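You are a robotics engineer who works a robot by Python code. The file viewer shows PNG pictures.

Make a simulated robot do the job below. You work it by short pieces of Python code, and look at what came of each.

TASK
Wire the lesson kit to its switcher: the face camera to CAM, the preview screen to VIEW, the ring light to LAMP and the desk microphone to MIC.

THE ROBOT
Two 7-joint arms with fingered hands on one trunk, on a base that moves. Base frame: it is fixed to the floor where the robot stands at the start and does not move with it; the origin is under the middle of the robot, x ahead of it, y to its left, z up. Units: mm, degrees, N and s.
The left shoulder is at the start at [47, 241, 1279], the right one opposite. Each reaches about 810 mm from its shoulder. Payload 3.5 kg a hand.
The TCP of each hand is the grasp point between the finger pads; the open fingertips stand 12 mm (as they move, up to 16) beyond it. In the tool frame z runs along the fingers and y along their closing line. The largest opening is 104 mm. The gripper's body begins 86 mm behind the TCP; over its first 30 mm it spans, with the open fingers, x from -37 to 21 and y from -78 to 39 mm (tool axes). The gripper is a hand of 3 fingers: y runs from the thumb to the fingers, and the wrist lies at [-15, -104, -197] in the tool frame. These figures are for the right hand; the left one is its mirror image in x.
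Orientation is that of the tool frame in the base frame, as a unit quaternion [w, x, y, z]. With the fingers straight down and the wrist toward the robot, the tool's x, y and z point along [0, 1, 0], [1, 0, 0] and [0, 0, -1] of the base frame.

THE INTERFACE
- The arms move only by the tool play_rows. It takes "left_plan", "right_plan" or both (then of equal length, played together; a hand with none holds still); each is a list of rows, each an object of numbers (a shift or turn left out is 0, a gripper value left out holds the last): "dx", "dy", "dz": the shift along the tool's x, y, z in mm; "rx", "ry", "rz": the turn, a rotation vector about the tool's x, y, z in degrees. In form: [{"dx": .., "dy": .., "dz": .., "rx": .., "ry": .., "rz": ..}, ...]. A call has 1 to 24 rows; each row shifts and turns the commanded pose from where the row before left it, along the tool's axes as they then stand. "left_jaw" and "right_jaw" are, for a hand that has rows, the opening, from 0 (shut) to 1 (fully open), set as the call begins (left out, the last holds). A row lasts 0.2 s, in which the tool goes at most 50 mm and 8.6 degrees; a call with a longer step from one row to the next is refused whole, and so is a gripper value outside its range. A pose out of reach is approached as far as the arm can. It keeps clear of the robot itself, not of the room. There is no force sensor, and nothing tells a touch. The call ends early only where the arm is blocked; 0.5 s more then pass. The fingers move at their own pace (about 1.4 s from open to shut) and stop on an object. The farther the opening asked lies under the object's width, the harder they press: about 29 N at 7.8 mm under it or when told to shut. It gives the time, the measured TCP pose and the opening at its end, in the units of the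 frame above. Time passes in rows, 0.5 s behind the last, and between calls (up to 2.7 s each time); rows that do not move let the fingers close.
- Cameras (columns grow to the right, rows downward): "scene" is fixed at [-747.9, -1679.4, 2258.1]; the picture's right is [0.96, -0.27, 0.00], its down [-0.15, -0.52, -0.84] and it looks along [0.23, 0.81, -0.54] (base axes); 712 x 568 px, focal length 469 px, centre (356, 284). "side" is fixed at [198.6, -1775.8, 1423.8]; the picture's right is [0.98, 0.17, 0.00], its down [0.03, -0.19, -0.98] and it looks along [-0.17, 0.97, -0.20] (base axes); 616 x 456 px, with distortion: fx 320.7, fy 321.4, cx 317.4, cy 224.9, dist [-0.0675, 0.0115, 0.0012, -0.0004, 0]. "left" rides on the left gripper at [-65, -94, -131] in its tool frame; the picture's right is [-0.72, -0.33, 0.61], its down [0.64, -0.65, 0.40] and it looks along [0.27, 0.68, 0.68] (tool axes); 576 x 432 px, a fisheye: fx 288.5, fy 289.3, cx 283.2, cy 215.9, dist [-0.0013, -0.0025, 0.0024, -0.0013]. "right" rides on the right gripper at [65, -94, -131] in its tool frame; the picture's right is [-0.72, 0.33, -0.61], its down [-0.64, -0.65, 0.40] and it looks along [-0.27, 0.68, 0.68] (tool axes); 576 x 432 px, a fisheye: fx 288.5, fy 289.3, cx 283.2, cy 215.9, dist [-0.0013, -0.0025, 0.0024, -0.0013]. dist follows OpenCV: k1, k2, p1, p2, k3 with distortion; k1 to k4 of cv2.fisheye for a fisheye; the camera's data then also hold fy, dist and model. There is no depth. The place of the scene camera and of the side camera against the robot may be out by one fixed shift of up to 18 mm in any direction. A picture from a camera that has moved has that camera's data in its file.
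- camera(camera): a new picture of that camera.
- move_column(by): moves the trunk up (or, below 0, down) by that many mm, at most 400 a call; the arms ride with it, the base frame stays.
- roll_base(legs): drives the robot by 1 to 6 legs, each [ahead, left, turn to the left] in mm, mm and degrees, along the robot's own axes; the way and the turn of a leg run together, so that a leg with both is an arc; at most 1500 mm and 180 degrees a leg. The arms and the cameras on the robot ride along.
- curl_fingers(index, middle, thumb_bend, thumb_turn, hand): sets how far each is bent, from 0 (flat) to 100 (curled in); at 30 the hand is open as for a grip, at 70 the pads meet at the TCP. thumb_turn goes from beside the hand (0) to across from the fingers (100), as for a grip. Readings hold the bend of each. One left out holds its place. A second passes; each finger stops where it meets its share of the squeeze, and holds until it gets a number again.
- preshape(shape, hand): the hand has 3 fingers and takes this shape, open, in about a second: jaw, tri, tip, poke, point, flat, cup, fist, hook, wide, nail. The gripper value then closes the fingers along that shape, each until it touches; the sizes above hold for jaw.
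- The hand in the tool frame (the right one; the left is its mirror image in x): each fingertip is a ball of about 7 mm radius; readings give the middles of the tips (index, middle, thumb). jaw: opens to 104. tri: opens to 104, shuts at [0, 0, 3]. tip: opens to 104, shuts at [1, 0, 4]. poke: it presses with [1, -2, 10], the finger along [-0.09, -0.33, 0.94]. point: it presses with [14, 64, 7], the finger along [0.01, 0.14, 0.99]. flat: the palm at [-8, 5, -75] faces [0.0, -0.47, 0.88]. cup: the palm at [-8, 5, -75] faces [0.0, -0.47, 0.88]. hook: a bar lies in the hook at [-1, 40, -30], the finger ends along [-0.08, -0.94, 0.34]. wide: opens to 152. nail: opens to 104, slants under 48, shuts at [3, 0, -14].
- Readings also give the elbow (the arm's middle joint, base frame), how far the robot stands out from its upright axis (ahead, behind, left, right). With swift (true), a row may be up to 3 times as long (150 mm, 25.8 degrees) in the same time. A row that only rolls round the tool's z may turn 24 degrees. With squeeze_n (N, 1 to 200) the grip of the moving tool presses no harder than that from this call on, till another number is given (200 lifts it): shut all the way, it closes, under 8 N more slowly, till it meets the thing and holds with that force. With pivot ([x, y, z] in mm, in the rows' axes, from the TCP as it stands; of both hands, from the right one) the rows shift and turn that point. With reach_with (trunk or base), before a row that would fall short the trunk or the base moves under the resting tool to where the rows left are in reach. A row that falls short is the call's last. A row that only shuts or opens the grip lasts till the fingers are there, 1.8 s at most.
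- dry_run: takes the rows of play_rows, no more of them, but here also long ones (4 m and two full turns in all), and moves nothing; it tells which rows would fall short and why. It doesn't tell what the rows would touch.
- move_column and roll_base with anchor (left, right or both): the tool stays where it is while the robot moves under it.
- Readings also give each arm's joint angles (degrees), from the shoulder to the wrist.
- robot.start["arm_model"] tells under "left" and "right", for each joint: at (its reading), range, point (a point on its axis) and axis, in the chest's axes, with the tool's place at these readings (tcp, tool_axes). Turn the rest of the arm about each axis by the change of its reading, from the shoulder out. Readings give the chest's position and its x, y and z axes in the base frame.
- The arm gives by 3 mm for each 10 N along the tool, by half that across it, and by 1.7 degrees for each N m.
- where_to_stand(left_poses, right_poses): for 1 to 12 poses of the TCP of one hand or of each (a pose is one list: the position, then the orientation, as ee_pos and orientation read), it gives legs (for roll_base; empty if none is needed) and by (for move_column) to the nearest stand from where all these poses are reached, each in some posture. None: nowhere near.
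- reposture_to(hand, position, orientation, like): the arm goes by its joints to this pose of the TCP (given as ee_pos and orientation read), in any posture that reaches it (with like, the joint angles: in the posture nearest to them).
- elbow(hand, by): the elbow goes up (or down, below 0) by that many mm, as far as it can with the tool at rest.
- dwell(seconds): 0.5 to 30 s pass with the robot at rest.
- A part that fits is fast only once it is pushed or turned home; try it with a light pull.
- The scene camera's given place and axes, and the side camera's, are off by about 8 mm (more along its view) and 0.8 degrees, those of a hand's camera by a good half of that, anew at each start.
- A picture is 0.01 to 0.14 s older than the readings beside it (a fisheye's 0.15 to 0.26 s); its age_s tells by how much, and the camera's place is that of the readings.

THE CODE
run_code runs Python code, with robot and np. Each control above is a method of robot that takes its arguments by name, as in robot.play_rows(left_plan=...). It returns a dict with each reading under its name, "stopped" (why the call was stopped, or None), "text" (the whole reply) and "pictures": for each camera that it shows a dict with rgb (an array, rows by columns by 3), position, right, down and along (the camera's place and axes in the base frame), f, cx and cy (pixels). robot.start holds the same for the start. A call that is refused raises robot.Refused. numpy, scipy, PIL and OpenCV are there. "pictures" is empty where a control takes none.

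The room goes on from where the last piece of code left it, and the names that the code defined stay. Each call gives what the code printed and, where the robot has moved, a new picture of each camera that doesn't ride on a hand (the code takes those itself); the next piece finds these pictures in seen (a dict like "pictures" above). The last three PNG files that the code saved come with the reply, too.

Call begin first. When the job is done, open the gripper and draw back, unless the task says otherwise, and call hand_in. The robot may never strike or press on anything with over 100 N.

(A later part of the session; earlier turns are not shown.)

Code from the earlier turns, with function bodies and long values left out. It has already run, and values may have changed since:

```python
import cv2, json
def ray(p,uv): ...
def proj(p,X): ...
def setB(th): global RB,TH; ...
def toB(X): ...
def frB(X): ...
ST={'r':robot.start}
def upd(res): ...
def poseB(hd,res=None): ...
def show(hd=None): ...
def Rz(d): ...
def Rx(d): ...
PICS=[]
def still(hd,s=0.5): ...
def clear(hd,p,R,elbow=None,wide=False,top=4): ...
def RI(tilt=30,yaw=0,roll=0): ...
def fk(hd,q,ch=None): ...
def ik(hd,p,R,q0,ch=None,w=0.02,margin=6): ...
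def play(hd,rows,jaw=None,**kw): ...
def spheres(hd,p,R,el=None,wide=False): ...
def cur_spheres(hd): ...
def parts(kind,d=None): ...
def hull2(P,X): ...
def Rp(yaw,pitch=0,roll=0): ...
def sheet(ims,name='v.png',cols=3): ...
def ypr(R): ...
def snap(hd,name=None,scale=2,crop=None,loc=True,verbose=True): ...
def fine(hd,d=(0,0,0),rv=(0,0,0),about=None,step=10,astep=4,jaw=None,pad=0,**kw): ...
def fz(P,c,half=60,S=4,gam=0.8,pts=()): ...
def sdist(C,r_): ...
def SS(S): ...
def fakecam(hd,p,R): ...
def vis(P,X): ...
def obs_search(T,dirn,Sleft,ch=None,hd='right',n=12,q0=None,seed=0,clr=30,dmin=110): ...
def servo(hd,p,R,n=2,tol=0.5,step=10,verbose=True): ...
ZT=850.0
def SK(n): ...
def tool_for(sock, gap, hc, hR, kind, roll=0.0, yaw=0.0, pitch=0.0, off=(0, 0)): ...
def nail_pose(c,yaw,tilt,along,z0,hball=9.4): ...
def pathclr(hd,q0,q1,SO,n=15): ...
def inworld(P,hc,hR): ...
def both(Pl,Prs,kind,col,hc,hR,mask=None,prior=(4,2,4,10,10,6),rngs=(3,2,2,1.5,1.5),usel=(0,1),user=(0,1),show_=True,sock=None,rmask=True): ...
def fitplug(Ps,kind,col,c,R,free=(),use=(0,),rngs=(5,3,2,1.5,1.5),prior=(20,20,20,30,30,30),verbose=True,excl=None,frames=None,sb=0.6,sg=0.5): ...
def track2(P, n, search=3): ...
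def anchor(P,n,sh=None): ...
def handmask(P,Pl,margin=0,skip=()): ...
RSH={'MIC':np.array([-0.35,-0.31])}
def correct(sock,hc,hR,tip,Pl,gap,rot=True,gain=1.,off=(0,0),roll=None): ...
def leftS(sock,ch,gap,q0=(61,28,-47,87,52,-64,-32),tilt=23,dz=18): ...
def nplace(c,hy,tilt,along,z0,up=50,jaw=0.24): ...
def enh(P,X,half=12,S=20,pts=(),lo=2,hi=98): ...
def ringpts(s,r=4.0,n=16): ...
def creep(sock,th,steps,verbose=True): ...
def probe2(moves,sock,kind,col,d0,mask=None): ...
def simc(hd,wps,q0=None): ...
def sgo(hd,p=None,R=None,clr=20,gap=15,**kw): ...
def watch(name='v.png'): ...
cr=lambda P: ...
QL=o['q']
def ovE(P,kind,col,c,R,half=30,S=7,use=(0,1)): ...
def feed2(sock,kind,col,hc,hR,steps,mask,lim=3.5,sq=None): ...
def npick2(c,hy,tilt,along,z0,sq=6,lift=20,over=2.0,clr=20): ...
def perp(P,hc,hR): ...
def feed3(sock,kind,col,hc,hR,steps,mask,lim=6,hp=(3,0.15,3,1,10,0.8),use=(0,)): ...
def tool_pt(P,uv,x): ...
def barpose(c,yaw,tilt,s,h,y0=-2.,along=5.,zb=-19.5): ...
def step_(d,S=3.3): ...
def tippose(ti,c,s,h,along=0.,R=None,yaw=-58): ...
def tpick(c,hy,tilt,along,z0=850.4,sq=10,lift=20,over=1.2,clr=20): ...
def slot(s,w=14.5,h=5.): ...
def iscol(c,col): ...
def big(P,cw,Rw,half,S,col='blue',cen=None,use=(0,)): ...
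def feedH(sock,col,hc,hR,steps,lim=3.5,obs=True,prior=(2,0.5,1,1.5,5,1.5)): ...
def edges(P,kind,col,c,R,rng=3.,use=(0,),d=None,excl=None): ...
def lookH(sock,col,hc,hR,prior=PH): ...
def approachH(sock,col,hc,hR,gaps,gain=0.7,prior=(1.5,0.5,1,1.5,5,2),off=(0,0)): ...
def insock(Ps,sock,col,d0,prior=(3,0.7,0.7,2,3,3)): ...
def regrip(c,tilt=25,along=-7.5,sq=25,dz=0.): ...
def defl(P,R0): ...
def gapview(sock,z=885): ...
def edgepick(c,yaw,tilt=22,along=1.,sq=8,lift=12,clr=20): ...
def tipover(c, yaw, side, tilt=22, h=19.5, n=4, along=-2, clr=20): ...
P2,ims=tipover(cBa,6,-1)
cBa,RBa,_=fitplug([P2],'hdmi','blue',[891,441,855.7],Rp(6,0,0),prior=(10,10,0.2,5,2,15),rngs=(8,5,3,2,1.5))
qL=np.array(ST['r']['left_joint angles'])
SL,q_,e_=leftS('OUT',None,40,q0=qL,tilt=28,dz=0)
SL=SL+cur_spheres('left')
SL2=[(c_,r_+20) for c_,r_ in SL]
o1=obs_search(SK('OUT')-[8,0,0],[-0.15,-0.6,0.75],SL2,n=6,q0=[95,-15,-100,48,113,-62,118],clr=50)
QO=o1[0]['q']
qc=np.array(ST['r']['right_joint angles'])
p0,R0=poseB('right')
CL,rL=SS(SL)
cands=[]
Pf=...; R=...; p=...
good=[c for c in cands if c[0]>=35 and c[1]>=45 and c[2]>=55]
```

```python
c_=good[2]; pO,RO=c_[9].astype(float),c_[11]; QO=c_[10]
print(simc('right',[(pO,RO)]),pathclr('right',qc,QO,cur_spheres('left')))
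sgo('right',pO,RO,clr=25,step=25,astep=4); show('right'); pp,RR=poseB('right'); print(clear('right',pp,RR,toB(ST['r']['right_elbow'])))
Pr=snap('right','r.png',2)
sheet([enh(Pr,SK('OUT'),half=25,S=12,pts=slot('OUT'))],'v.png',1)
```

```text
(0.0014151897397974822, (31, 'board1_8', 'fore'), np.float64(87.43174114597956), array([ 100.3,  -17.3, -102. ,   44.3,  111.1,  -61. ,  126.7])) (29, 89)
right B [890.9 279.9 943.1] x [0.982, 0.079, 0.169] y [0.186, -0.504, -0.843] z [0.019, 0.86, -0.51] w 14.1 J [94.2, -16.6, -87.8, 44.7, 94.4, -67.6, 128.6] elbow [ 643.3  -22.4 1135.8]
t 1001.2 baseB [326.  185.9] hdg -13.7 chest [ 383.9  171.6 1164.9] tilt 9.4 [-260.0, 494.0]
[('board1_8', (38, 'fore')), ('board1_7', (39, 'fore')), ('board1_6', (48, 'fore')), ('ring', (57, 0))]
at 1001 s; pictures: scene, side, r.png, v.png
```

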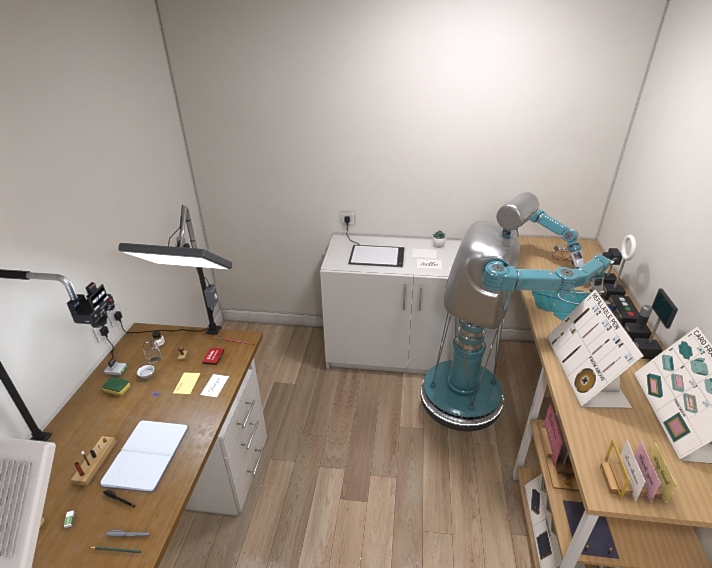

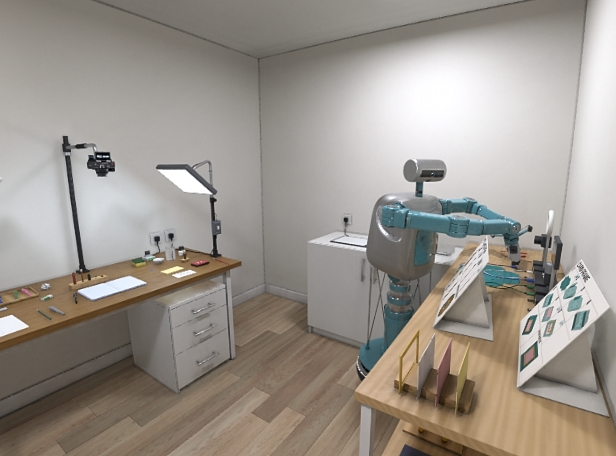

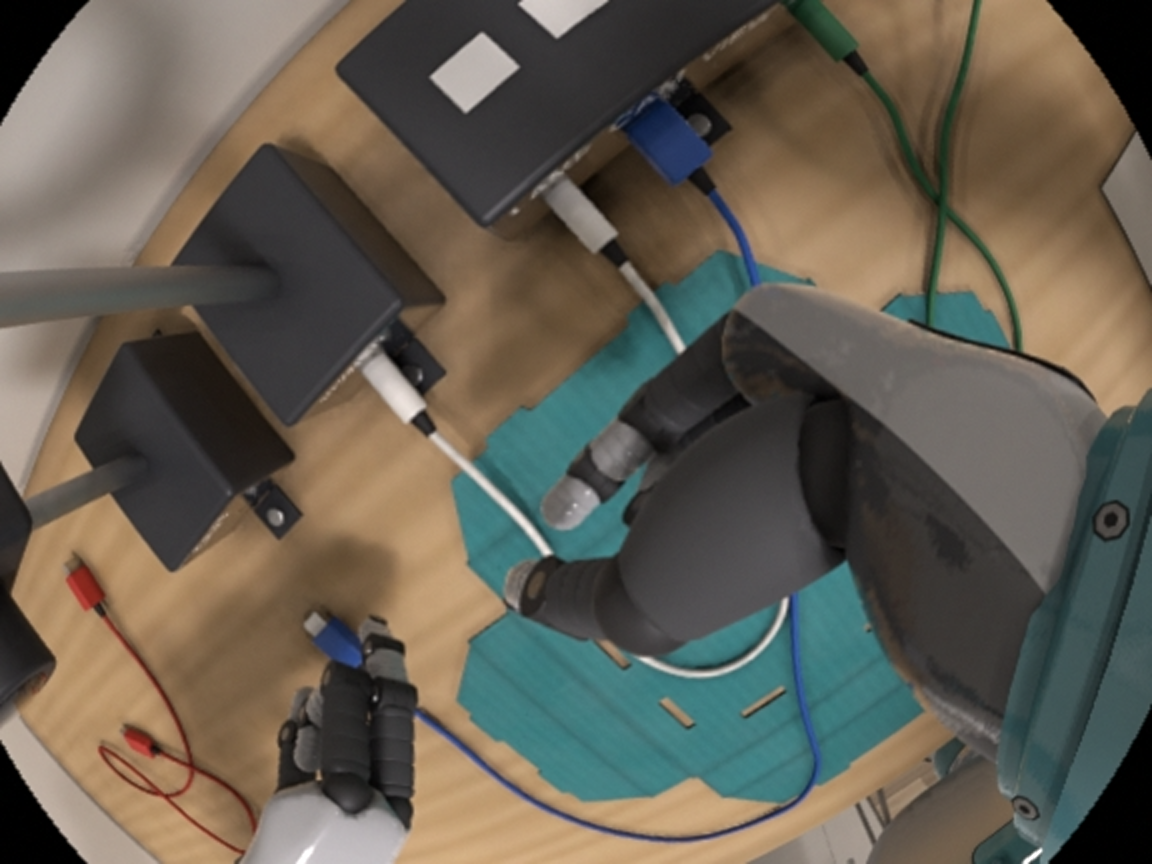

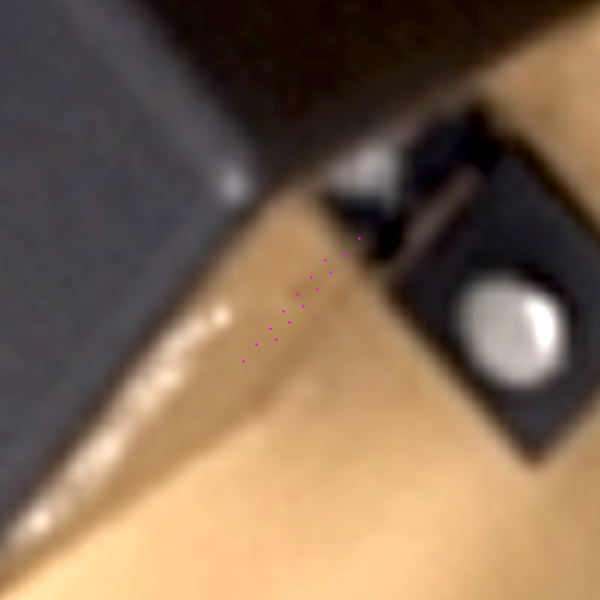

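```python
def blob(P,X,r=7.0):
    D=np.linalg.norm(frB(X)-P['position']); rp=r*289/D; u=proj(P,frB(X)); G=np.asarray(P['rgb']).astype(float).mean(2)
    for it in range(3):
        g=np.arange(-rp,rp+0.01,0.25); GX,GY=np.meshgrid(g+u[0],g+u[1]); v=cv2.remap(G.astype(np.float32),GX.astype(np.float32),GY.astype(np.float32),cv2.INTER_CUBIC); m=np.hypot(GX-u[0],GY-u[1])<rp
        lo,hi=np.percentile(v[m],[10,80]); w=np.clip((v-lo-0.3*(hi-lo))/(0.3*(hi-lo)),0,1)*m; u=np.array([(w*GX).sum(),(w*GY).sum()])/w.sum()
    return u
rp=[p for p in PICS[690:] if p['hand']=='right' and len(p['obs'])>=2]
for p in rp[:3]+rp[-2:]:
    u=blob(p,[964,143.45,856]); o=toB(p['position']); d=toB(p['position']+ray(p,u))-o; print(p['id'],(o+d*(143.45-o[1])/d[1]).round(1),(o+d*(856-o[2])/d[2]).round(1))
u=blob(Pr,[964,418.2,856]); o=toB(Pr['position']); d=toB(Pr['position']+ray(Pr,u))-o; print((o+d*(418.2-o[1])/d[1]).round(1),(o+d*(856-o[2])/d[2]).round(1))
Pr['ex']=handmask(Pr,P2); c_,R_,_=fitplug([Pr],'hdmi','blue',cBa,Rp(5,0,0),prior=(5,5,0.01,0.1,0.1,2))
for p in (PICS[818],P2,PICS[827]):
    try: u=blob(p,[964,418.2,856]); o=toB(p['position']); d=toB(p['position']+ray(p,u))-o; print(p['id'],(o+d*(856-o[2])/d[2]).round(1))
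    except Exception as e: print(e)
sheet([enh(Pr,[964,418.2,856],half=14,S=16,pts=[[964,418.2,856]]),big(Pr,c_,R_,22,10),enh(PICS[818],[964,418.2,856],half=14,S=16,pts=[[964,418.2,856]]),enh(PICS[827],[964,418.2,856],half=14,S=16,pts=[[964,418.2,856]])],'v.png',4)
```

```text
695 [964.  143.4 855.4] [963.9 143.3 856. ]
696 [963.9 143.4 855.3] [963.8 143.3 856. ]
707 [963.8 143.4 855. ] [963.7 143.2 856. ]
815 [964.  143.4 855.2] [963.9 143.3 856. ]
817 [964.  143.4 855.2] [963.9 143.3 856. ]
[964.5 418.2 861. ] [965.2 422.3 856. ]
hdmi blue c [891.37, 451.81, 855.68] ypr [4.4, -0.0, -0.0] n [31] med px 0.09 sd [0.31, 0.2, 0.01, 0.1, 0.1, 1.32] {} bias [-0.1]
818 [960.4 420.4 856. ]
835 [962.7 419.8 856. ]
827 [956.4 421.3 856. ]
at 1001 s; pictures: v.png
```

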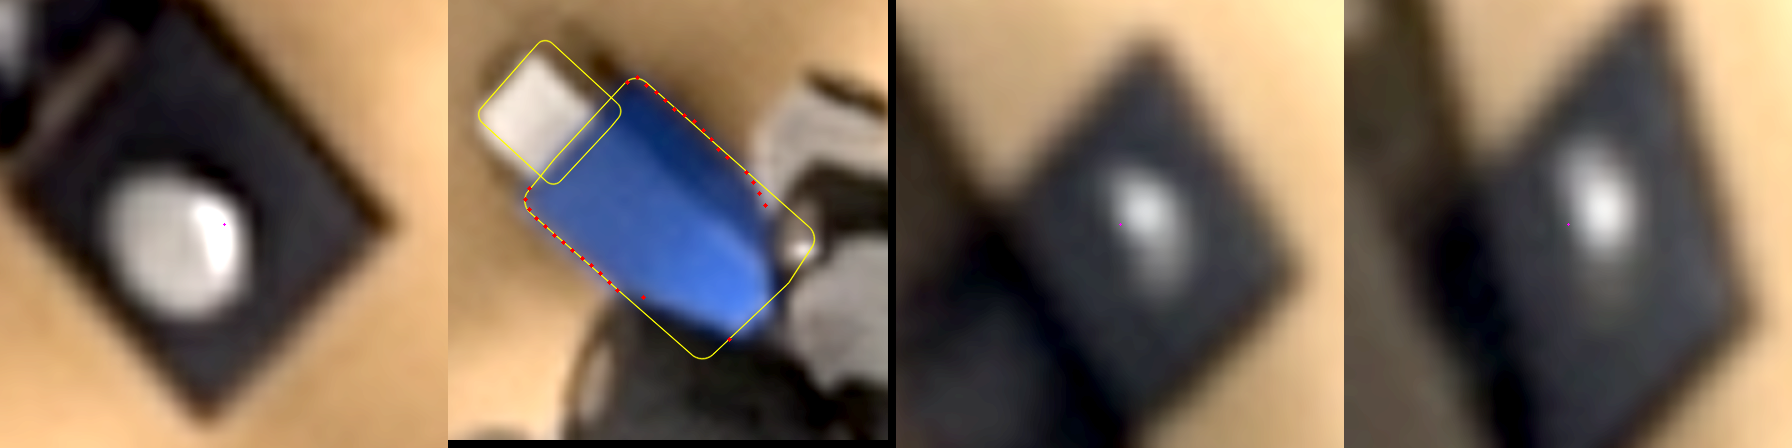

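```python
SCREW={'OUT':np.array([963.95,418.2,855.3])}
def anchorS(P,X,guess=(0,0,0)):
    u=blob(P,X+np.array(guess)); D=np.linalg.norm(frB(X)-P['position']); dp=(ray(P,proj(P,frB(X)))-ray(P,u))*D; P['position']=P['position']+dp; return dp
_anchor0=globals().get('_anchor0',anchor); SGUESS={'OUT':(1,4.5,0)}
def anchor(P,n,sh=None):
    if n in SCREW and P['hand']=='right': return anchorS(P,SCREW[n],SGUESS.get(n,(0,0,0)))
    return _anchor0(P,n,sh)
print(anchor(Pr,'OUT').round(1)); c_,R_,_=fitplug([Pr],'hdmi','blue',cBa,Rp(5,0,0),prior=(5,5,0.01,0.1,0.1,2))
fine('left',[0,20,20],step=15); upd(robot.preshape(shape='nail',hand='left')); play('left',[{}],jaw=0.3); still('left')
p_,R_=nail_pose(cBa,4.6,30,-6,ZT+0.3); sgo('left',p_+[0,0,25],R_,step=20); P3=snap('left',verbose=False); P3['ex']=None
cBa,RBa,_=fitplug([P2,P3,Pr],'hdmi','blue',cBa,RBa,prior=(8,8,0.3,3,2,15))
P0,P1,P2=npick2(cBa,ypr(RBa)[0],30,-6,ZT+0.3,sq=8,lift=22,over=2.0)
T=P0['T']; hc=T[1].T@(cBa-T[0]); hR=T[1].T@Rp(ypr(RBa)[0],0,0); print(hc.round(1))
play('left',[{}]*3,squeeze_n=15); RSH['OUT']=np.zeros(2)
hc,hR,ims,tip,Pl,Pr=lookH('OUT','blue',hc+[0.5,0,1.5],hR,prior=(2,1,2,2,10,3)); print(perp(Pl,hc,hR)); sheet(ims,'v.png',2)
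```

```text
[-2.  -2.1 -2.4]
hdmi blue c [890.81, 446.76, 855.68] ypr [4.9, -0.0, -0.0] n [34] med px 0.1 sd [0.29, 0.2, 0.01, 0.1, 0.1, 1.28] {} bias [-0.2]
hdmi blue c [891.15, 447.39, 854.89] ypr [5.1, 1.0, -1.4] n [70, 79, 34] med px 0.23 sd [0.14, 0.07, 0.09, 1.06, 0.6, 0.46] {} bias [-0.4, -0.4, -0.1]
cmd 0.5 is [0.9, 0.8, 1.3] tips z [861.0, 861.2] 3
cmd -2.0 is [1.4, -0.2, -1.5] tips z [857.3, 858.4] 1
nail [73.0, 96.0, 50.0, 100.0] [[-2.8, 14.2, -13.7], [8.5, -3.7, -51.2], [-3.6, -15.7, -14.5]] 16.3
nail [73.0, 99.0, 50.0, 100.0] [[-3.1, 15.2, -13.3], [9.3, -3.5, -56.0], [-3.6, -15.7, -14.5]] 15.4
[ 0.1 -1.3 -9.3]
both t 1013.2 hc [1.18, -0.33, -8.29] u [0.87, -0.048, 0.49] | ypr [7.9, 0.7, 0.0] tip [-61.6, 32.44, -4.0] [52, 20] w 15.5
(6.9, 3.1)
at 1013 s; pictures: scene, side, v.png
```

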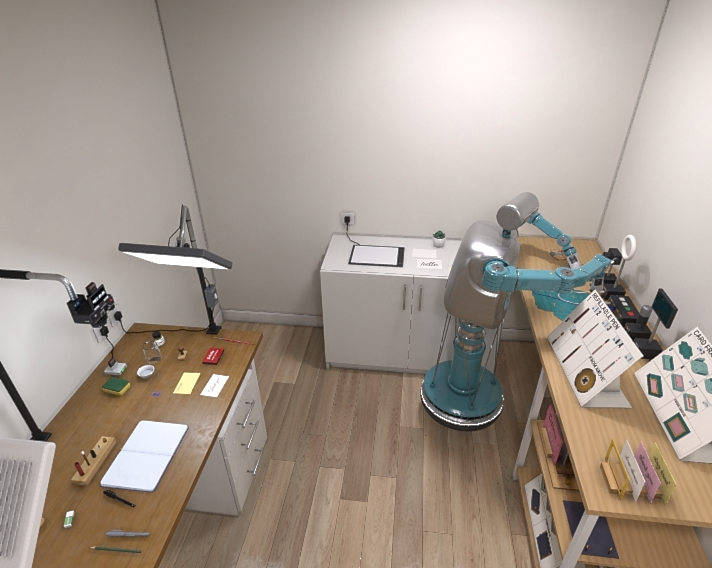

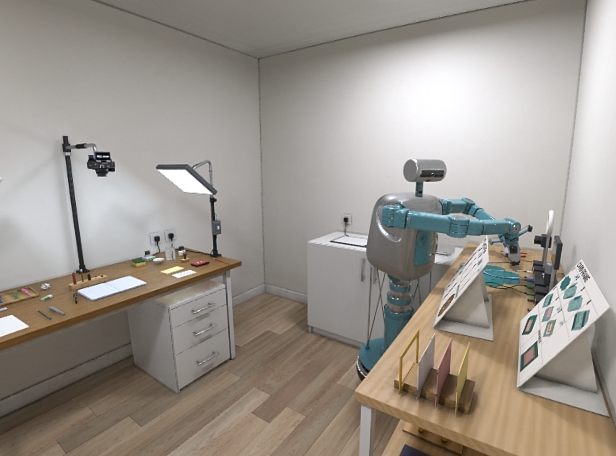

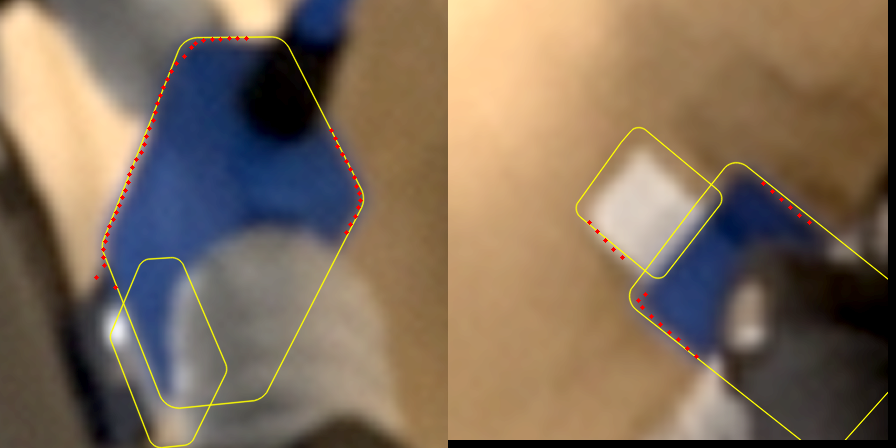

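```python
pt,Rt=tool_for('OUT',25,hc,hR,'hdmi'); print(simc('left',[(pt,Rt),(pt+[30,0,0],Rt)]))
sgo('left',pt,Rt,step=10,astep=3); pt,Rt=tool_for('OUT',11,hc,hR,'hdmi'); servo('left',pt,Rt,n=1,step=6)
allims=[]
for i in range(2):
    hc,hR,ims,tip,Pl,Pr=lookH('OUT','blue',hc,hR,prior=(2,1,2,2,10,3)); print(perp(Pl,hc,hR),list(Pl['obs'])); allims+=ims
    if i==0: correct('OUT',hc,hR,tip,Pl,6,roll=0)
sheet(allims,'v.png',4); sheet([enh(Pl,SK('OUT'),half=40,S=7,pts=slot('OUT')),enh(Pr,SK('OUT')-[5,0,0],half=28,S=10,pts=slot('OUT')+[SCREW['OUT']])],'w.png',2)
```

```text
(0.007104878871244461, (12, 'cambox', 11), np.float64(88.17271987994052), array([ 90. ,  71.8, -98.9,  89. , 123.2, -35.3, -94. ]))
  servo err [14.63, -0.4, -0.78] [0.04, 0.1, -0.2] 1
  servo err [0.17, -0.43, 0.5] [0.08, 0.23, -0.24] 1
both t 1015.8 hc [0.95, -1.14, -8.58] u [0.877, -0.016, 0.48] | ypr [-1.8, 0.9, 1.4] tip [-11.53, 0.57, 0.04] [53, 25] w 15.0
(6.2, 2.5) ['wMIC']
both t 1016.6 hc [1.44, -1.22, -7.53] u [0.886, -0.023, 0.464] | ypr [-0.0, 0.7, -0.6] tip [-5.17, -1.11, -1.5] [45, 28] w 14.3
(6.6, 3.6) ['wLAMP', 'wVIEW']
at 1017 s; pictures: scene, side, v.png, w.png
```

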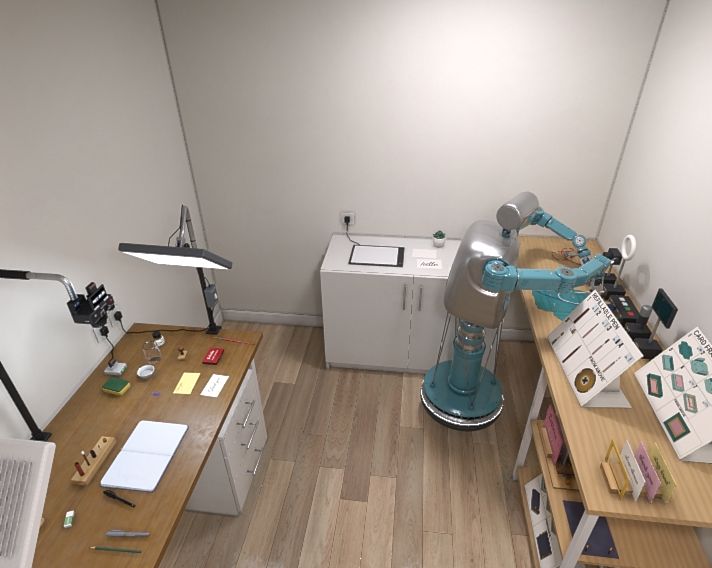

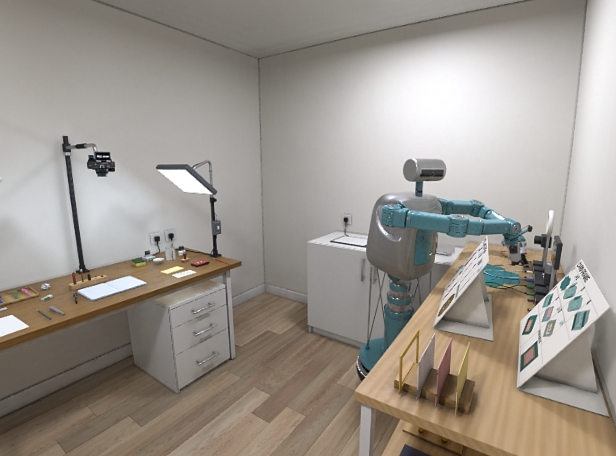

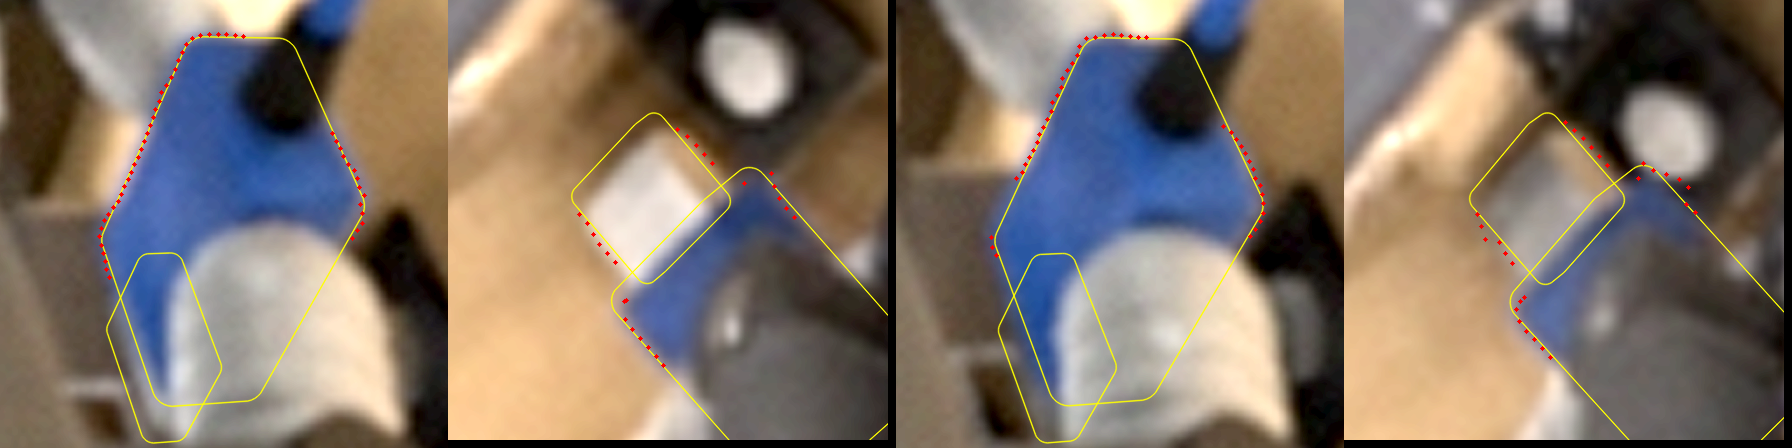

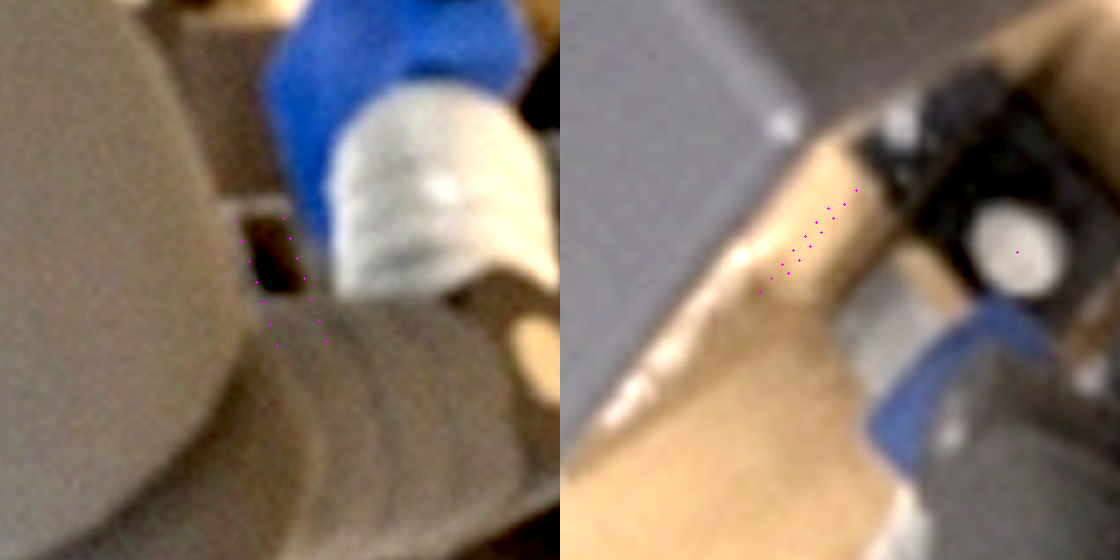

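```python
def frameim(P,sock,plug=None,half=14,S=24,cen=None):
    X=SK(sock) if cen is None else cen; im=enh(P,X,half=half,S=S,lo=1,hi=80); o_=proj(P,frB(X))-half
    Q=np.array([SK(sock)+[0,y*8,z*3.25] for y,z in((-1,-1),(-1,1),(1,1),(1,-1))]); cv2.polylines(im,[np.round((proj(P,frB(Q))-o_)*S*16).astype(np.int32)],True,(255,0,255),1,cv2.LINE_AA,4)
    if plug is not None:
        for p_ in parts('hdmi')[:2]:
            idx,uv=hull2(P,plug[0]+p_@plug[1].T); cv2.polylines(im,[np.round((uv[idx]-o_)*S*16).astype(np.int32)],True,(255,255,0),1,cv2.LINE_AA,4)
    return im
REF={}
def setref(sock,P,X,half=14): REF[sock]=(P,np.array(X,float),half)
def anchorT(P,sock):
    P0,X,hf=REF[sock]; u0=proj(P0,frB(X)); u1=proj(P,frB(X)); S=4
    def patch(Q,u,h):
        g=np.arange(-h*S,h*S+1)/S; GX,GY=np.meshgrid(g+u[0],g+u[1]); return cv2.remap(np.asarray(Q['rgb']).astype(np.float32),GX.astype(np.float32),GY.astype(np.float32),cv2.INTER_CUBIC)
    m=cv2.matchTemplate(patch(P,u1,hf+7),patch(P0,u0,hf),cv2.TM_CCOEFF_NORMED); _,sc,_,l=cv2.minMaxLoc(m); sh=np.array(l,float)
    for k,(dx,dy) in enumerate(((1,0),(0,1))):
        a,b,c=m[l[1]-dy,l[0]-dx],m[l[1],l[0]],m[l[1]+dy,l[0]+dx]; sh[k]+=0.5*(a-c)/(a+c-2*b)
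    sh=sh/S-7; D=np.linalg.norm(frB(X)-P['position']); P['position']=P['position']+(ray(P,u1)-ray(P,u1+sh))*D; return sh.round(2),round(sc,3)
def anchor(P,n,sh=None):
    if n in REF and P['hand']=='right': return anchorT(P,n)
    if n in SCREW and P['hand']=='right': return anchorS(P,SCREW[n],SGUESS.get(n,(0,0,0)))
    return _anchor0(P,n,sh)
Pref=PICS[Pr['id']-2]; setref('OUT',Pref,[984,386,908],12)
import copy
Q=copy.copy(Pr); print(anchorT(Q,'OUT'))
Pl0=PICS[Pl['id']-2]
sheet([frameim(Pl0,'OUT'),frameim(Pl,'OUT',inworld(Pl,hc,hR))],'v.png',2)
```

```text
(array([ 0.5, -0.2]), 0.958)
at 1017 s; pictures: v.png
```

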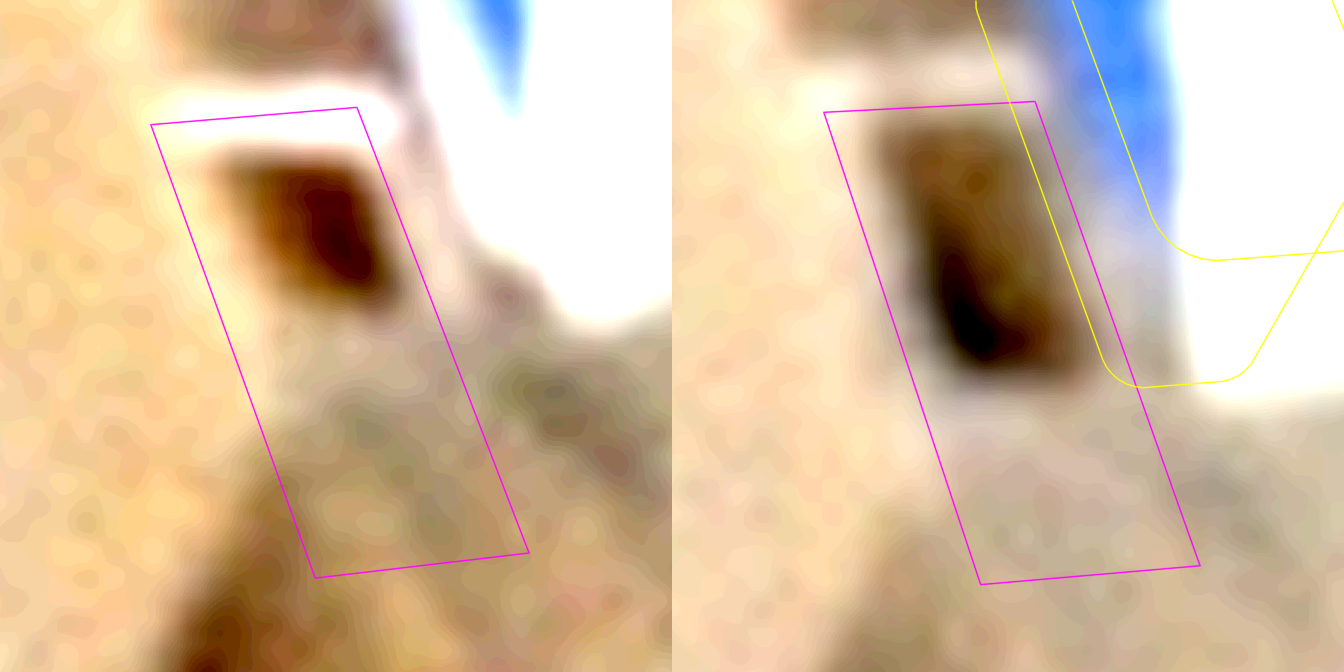

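```python
def shiftL(P,sock,sh):
    old=P['position'].copy(); _anchor0(P,sock,np.array(sh,float)); P['T']=(P['T'][0]+RB.T@(P['position']-old),P['T'][1])
shiftL(Pl0,'OUT',(0.8,0)); shiftL(Pl,'OUT',(0.2,-1.0))
h1,R1,_,t1=both(Pl0,Pref,'hdmi','blue',hc,hR,None,prior=(2,1,2,2,10,3),sock='OUT')
h2,R2,_,t2=both(Pl,Pr,'hdmi','blue',hc,hR,None,prior=(2,1,2,2,10,3),sock='OUT')
Q['position']=Q['position']; h3,R3,_,t3=both(Pl,Q,'hdmi','blue',hc,hR,None,prior=(2,1,2,2,10,3),sock='OUT')
sheet([frameim(Pl0,'OUT',inworld(Pl0,h1,R1)),frameim(Pl,'OUT',inworld(Pl,h2,R2))],'v.png',2)
```

```text
both t 1016.6 hc [1.03, -1.02, -8.33] u [0.876, -0.017, 0.482] | ypr [-1.7, 0.8, 1.3] tip [-11.2, 0.28, 0.31] [52, 22] w 14.3
both t 1016.6 hc [1.72, -0.87, -6.96] u [0.884, -0.028, 0.467] | ypr [0.2, 0.5, -1.0] tip [-4.25, -0.85, -1.77] [43, 22] w 14.3
both t 1016.6 hc [1.42, -1.23, -7.53] u [0.885, -0.021, 0.466] | ypr [-0.2, 0.5, -1.0] tip [-4.77, -0.64, -1.39] [47, 27] w 14.3
at 1017 s; pictures: v.png
```

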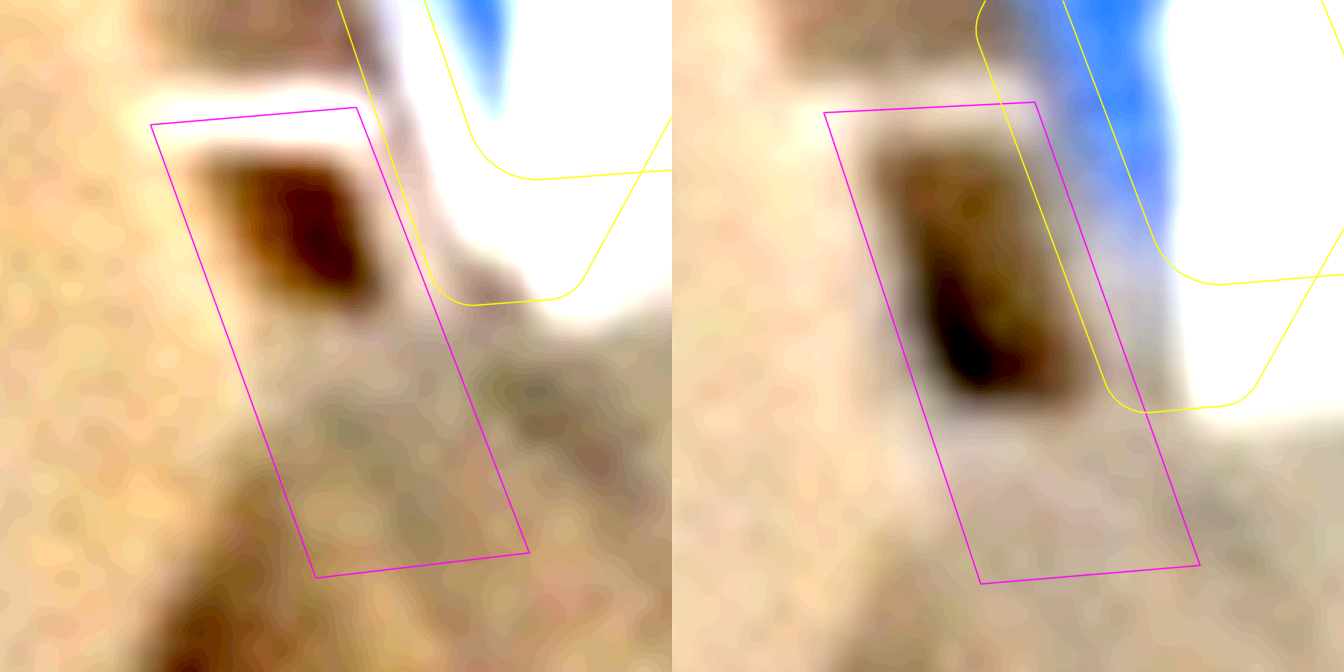

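```python
hc,hR=h3,R3
fine('left',[1.2,0.6,1.2],step=1.5,pad=1)
hc,hR,ims,tip,Pl,Pr=lookH('OUT','blue',hc,hR,prior=(1.5,0.7,1.5,1.5,5,2)); print(Pl['T'][0].round(1))
sheet(ims+[frameim(Pl,'OUT',inworld(Pl,hc,hR),S=16)],'v.png',3)
```

```text
both t 1017.4 hc [1.62, -0.78, -7.26] u [0.89, -0.007, 0.456] | ypr [-0.9, 1.3, -1.5] tip [-3.2, -0.44, 0.48] [53, 19] w 14.3
[952.1 417.2 872.6]
at 1017 s; pictures: scene, side, v.png
```

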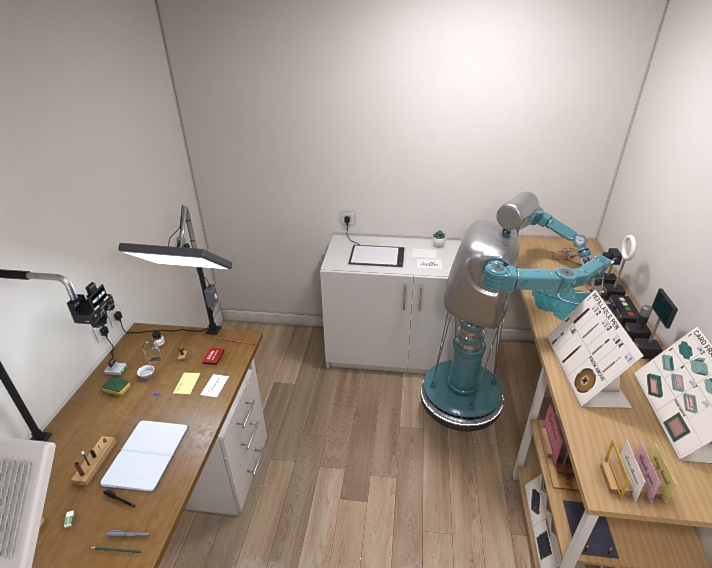

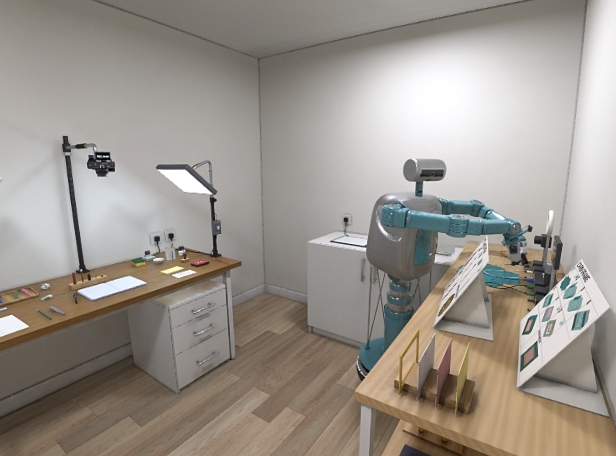

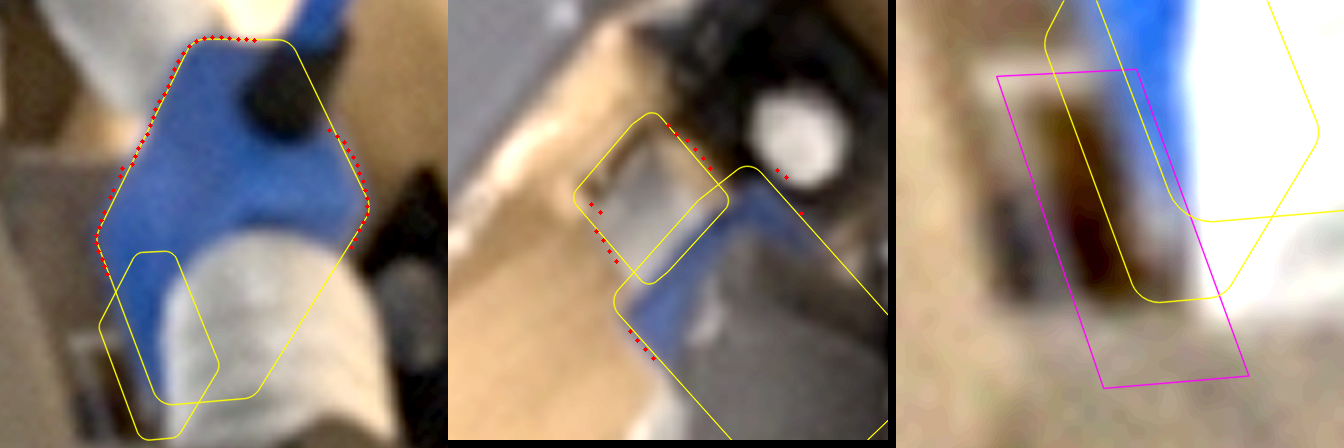

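```python
hc,hR,ims,Pl,Pr=feedH('OUT','blue',hc,hR,[(1.5,0.2,-0.3),1.5,1.5,1.5,1.5,1.2],lim=2.5)
sheet(ims,'v.png',6)
```

```text
both t 1018.1 hc [1.37, -1.44, -7.96] u [0.894, -0.019, 0.447] | ypr [-0.3, 1.8, -2.0] tip [-2.69, 1.47, 1.38] [56, 9] w 14.3
     [1.5, 0.2, -0.3] cmd 1.5 lag 0.4 slip 0.5 tcp [953.2, 418.1, 872.8] [-3.3, 8.6, -2.1]
both t 1018.6 hc [1.11, -1.57, -8.35] u [0.894, -0.002, 0.447] | ypr [-1.3, 1.8, -1.5] tip [-2.02, 0.1, 0.96] [51, 6] w 14.3
     [1.5, 0, 0] cmd 3.0 lag 0.9 slip 0.9 tcp [954.2, 417.0, 872.2] [-3.3, 8.6, -2.1]
both t 1019.1 hc [1.0, -1.38, -8.28] u [0.888, 0.008, 0.459] | ypr [-1.8, 1.1, -2.2] tip [-1.03, 0.46, 1.26] [55, 8] w 14.3
     [1.5, 0, 0] cmd 4.5 lag 1.3 slip 1.0 tcp [955.3, 417.8, 872.9] [-3.3, 8.6, -2.1]
both t 1019.6 hc [0.99, -1.59, -8.49] u [0.887, 0.004, 0.461] | ypr [-1.7, 0.9, -2.8] tip [0.35, 0.71, 1.77] [54, 9] w 14.3
     [1.5, 0, 0] cmd 6.0 lag 1.3 slip 1.1 tcp [956.8, 417.8, 873.3] [-3.3, 8.6, -2.7]
both t 1020.5 hc [1.04, -1.18, -8.13] u [0.88, 0.003, 0.474] | ypr [-1.5, 0.1, -3.4] tip [2.34, 0.34, 1.16] [55, 3] w 14.7
     [1.5, 0, 0] cmd 7.5 lag 1.0 slip 0.9 tcp [958.6, 417.8, 873.3] [-3.0, 8.6, -1.8]
both t 1021.4 hc [0.73, -0.94, -7.84] u [0.874, -0.013, 0.486] | ypr [-0.7, -0.7, -4.2] tip [3.23, 0.34, 0.64] [54, 3] w 14.8
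     [1.2, 0, 0] cmd 8.7 lag 1.2 slip 1.1 tcp [959.6, 417.6, 873.5] [-3.0, 8.6, -3.9]
at 1021 s; pictures: scene, side, v.png
```

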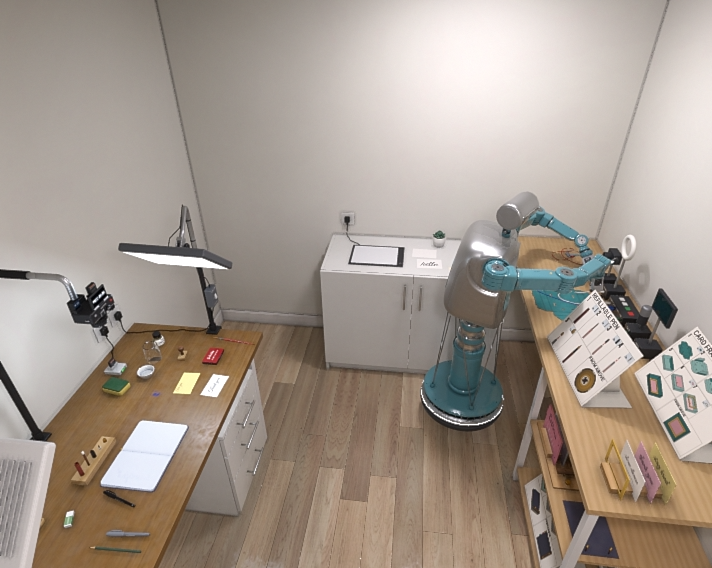

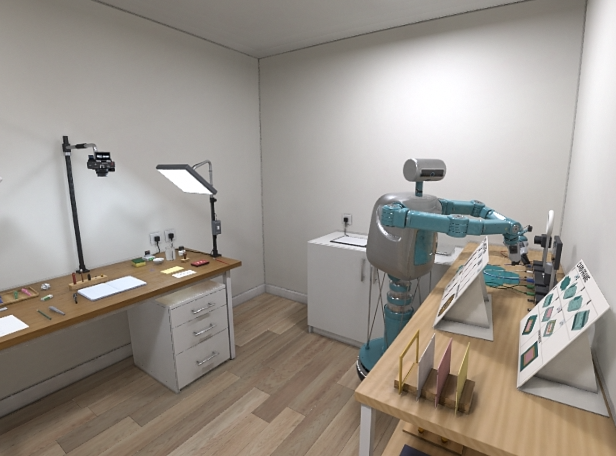

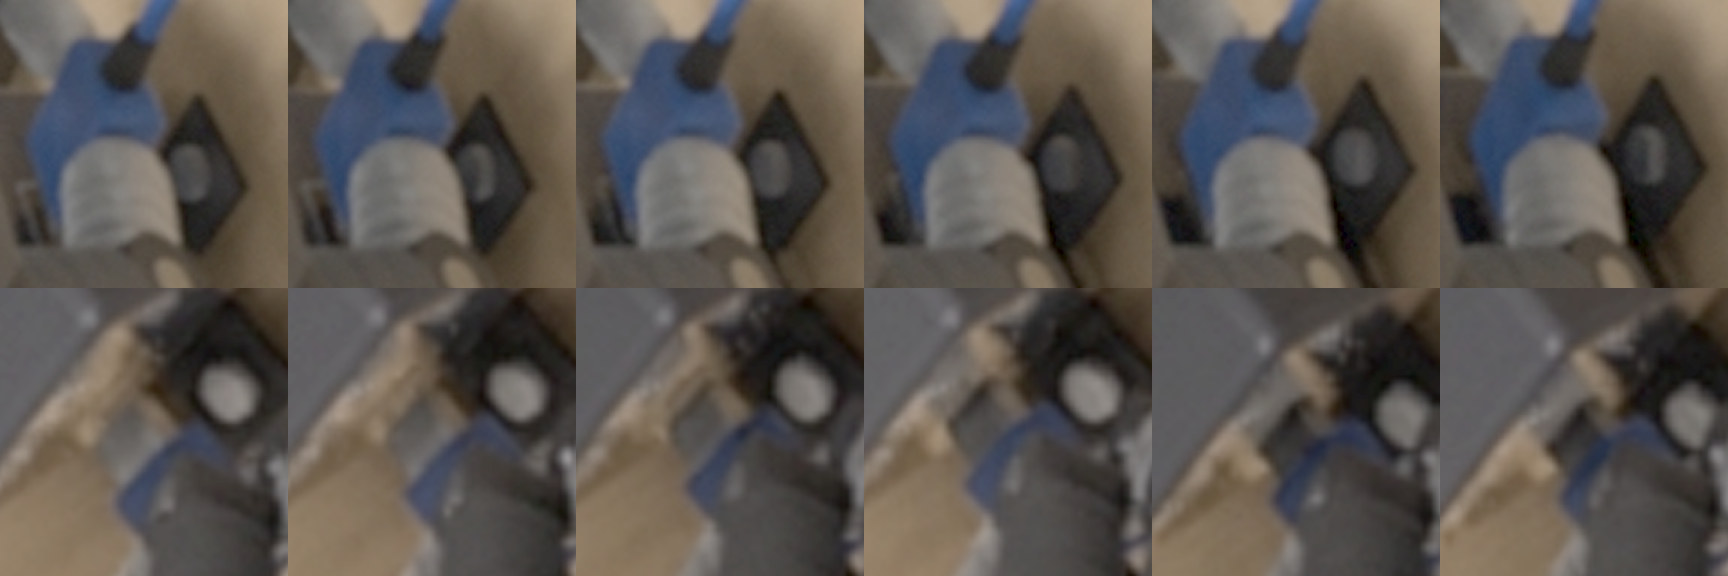

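```python
hc,hR,ims,Pl,_=feedH('OUT','blue',hc,hR,[(1.3,0.3,-0.3,22),(1.3,0.5,-0.3),(1.3,0.5,0),(1.3,0.5,0),(1.3,0.5,0)],lim=5.5,obs=False); print(perp(Pl,hc,hR))
Pr=snap('right',verbose=False); Pr['position']=Pr['position']+[-2,-2.1,-2.4]
sheet(ims+[fz(Pr,SK('OUT')-[5,0,0],half=27,S=6,gam=0.6)],'v.png',6)
```

```text
own hc [-0.21, -0.93, -7.75] ypr [-1.7, 0.7, -4.1] tip [3.69, 0.11, 0.81] w 14.1
     [1.3, 0.3, -0.3, 22] cmd 1.3 lag 0.0 slip 0.8 tcp [960.8, 417.8, 873.6] [-3.0, 8.6, -3.0]
own hc [0.35, -0.91, -7.87] ypr [-1.1, -0.1, -5.5] tip [3.73, -0.33, 0.51] w 14.1
     [1.3, 0.5, -0.3] cmd 2.6 lag 1.8 slip 0.3 tcp [960.4, 417.2, 873.3] [-3.0, 8.6, -3.0]
own hc [0.24, -0.9, -7.92] ypr [-0.6, 1.1, -5.9] tip [4.11, -0.56, 0.82] w 14.2
     [1.3, 0.5, 0] cmd 3.9 lag 2.6 slip 0.5 tcp [960.9, 416.7, 873.1] [-3.0, 8.6, -3.0]
own hc [0.31, -0.91, -7.79] ypr [0.3, 1.5, -6.0] tip [4.24, 0.03, 1.04] w 14.2
     [1.3, 0.5, 0] cmd 5.2 lag 3.8 slip 0.3 tcp [960.9, 417.0, 873.2] [-3.0, 8.6, -3.0]
own hc [0.18, -0.9, -7.68] ypr [-0.4, 0.4, -5.7] tip [5.34, -0.05, 0.27] w 14.2
     [1.3, 0.5, 0] cmd 6.5 lag 4.0 slip 0.4 tcp [962.1, 417.2, 873.1] [-3.0, 8.6, -3.3]
(6.2, 4.6)
at 1024 s; pictures: scene, side, v.png
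```

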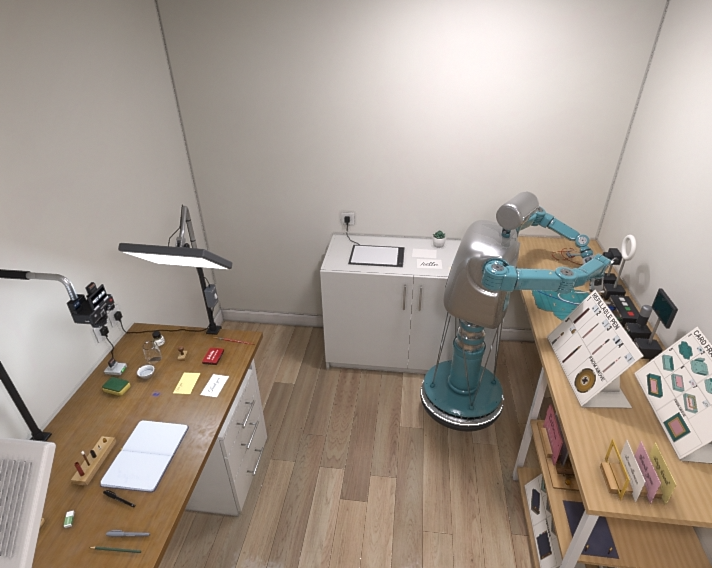

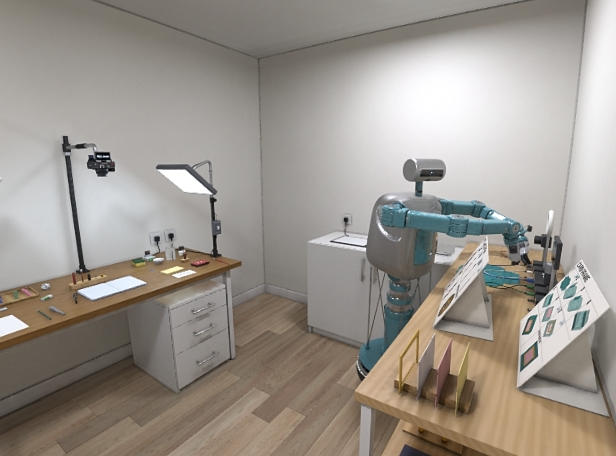

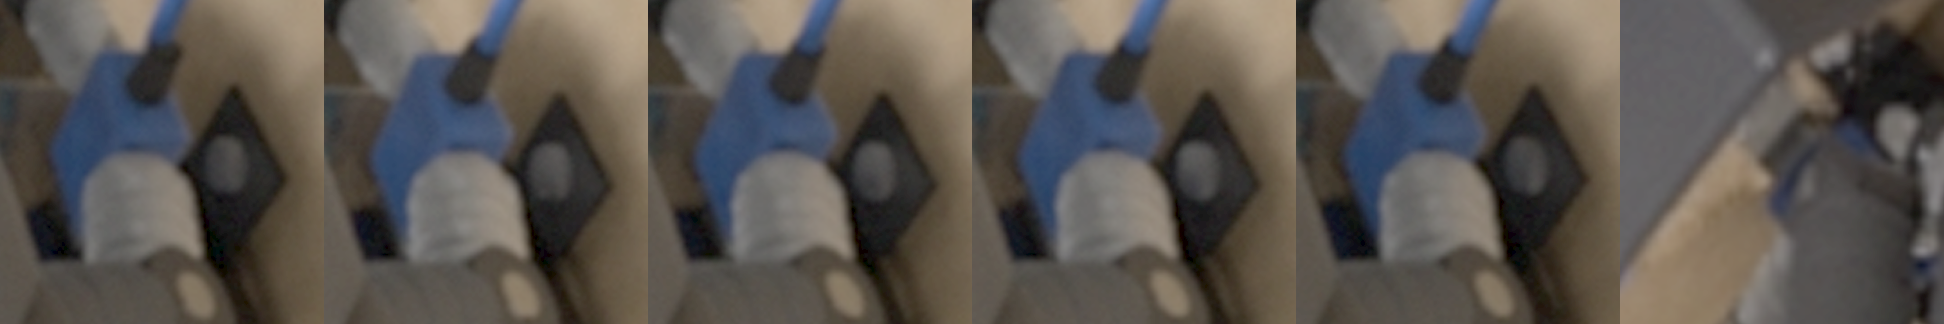

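```python
fine('left',[-4.5,-1.8,0.3],step=2,pad=1); play('left',[{}],jaw=0.29); still('left'); fine('left',[-35,10,40],step=10,pad=1)
upd(robot.preshape(shape='tip',hand='left')); play('left',[{}],jaw=0.27); still('left'); sgo('left',[925,419,905],RI(25,0),step=10,astep=3)
del REF['OUT']
Pl=snap('left',verbose=False); Pr=snap('right',verbose=False); print(anchor(Pr,'OUT').round(1)); Pl['ex']=None; Pr['ex']=handmask(Pr,Pl)
c,R=insock([Pl,Pr],'OUT','blue',5)
sheet([big(Pl,c,R,40,7),big(Pr,c,R,28,10,cen=c+[8,0,0])],'v.png',2)
```

```text
[-1.5 -1.1 -1.4]
hdmi blue c [957.43, 418.04, 878.7] ypr [-3.1, 0.9, 0.7] n [9, 58] med px 0.14 sd [0.18, 0.28, 0.3, 1.85, 1.46, 1.22] {} bias [-0.4, 0.0]
tip [4.11, -1.43, -0.73] gap to face 5.86
at 1033 s; pictures: scene, side, v.png
```

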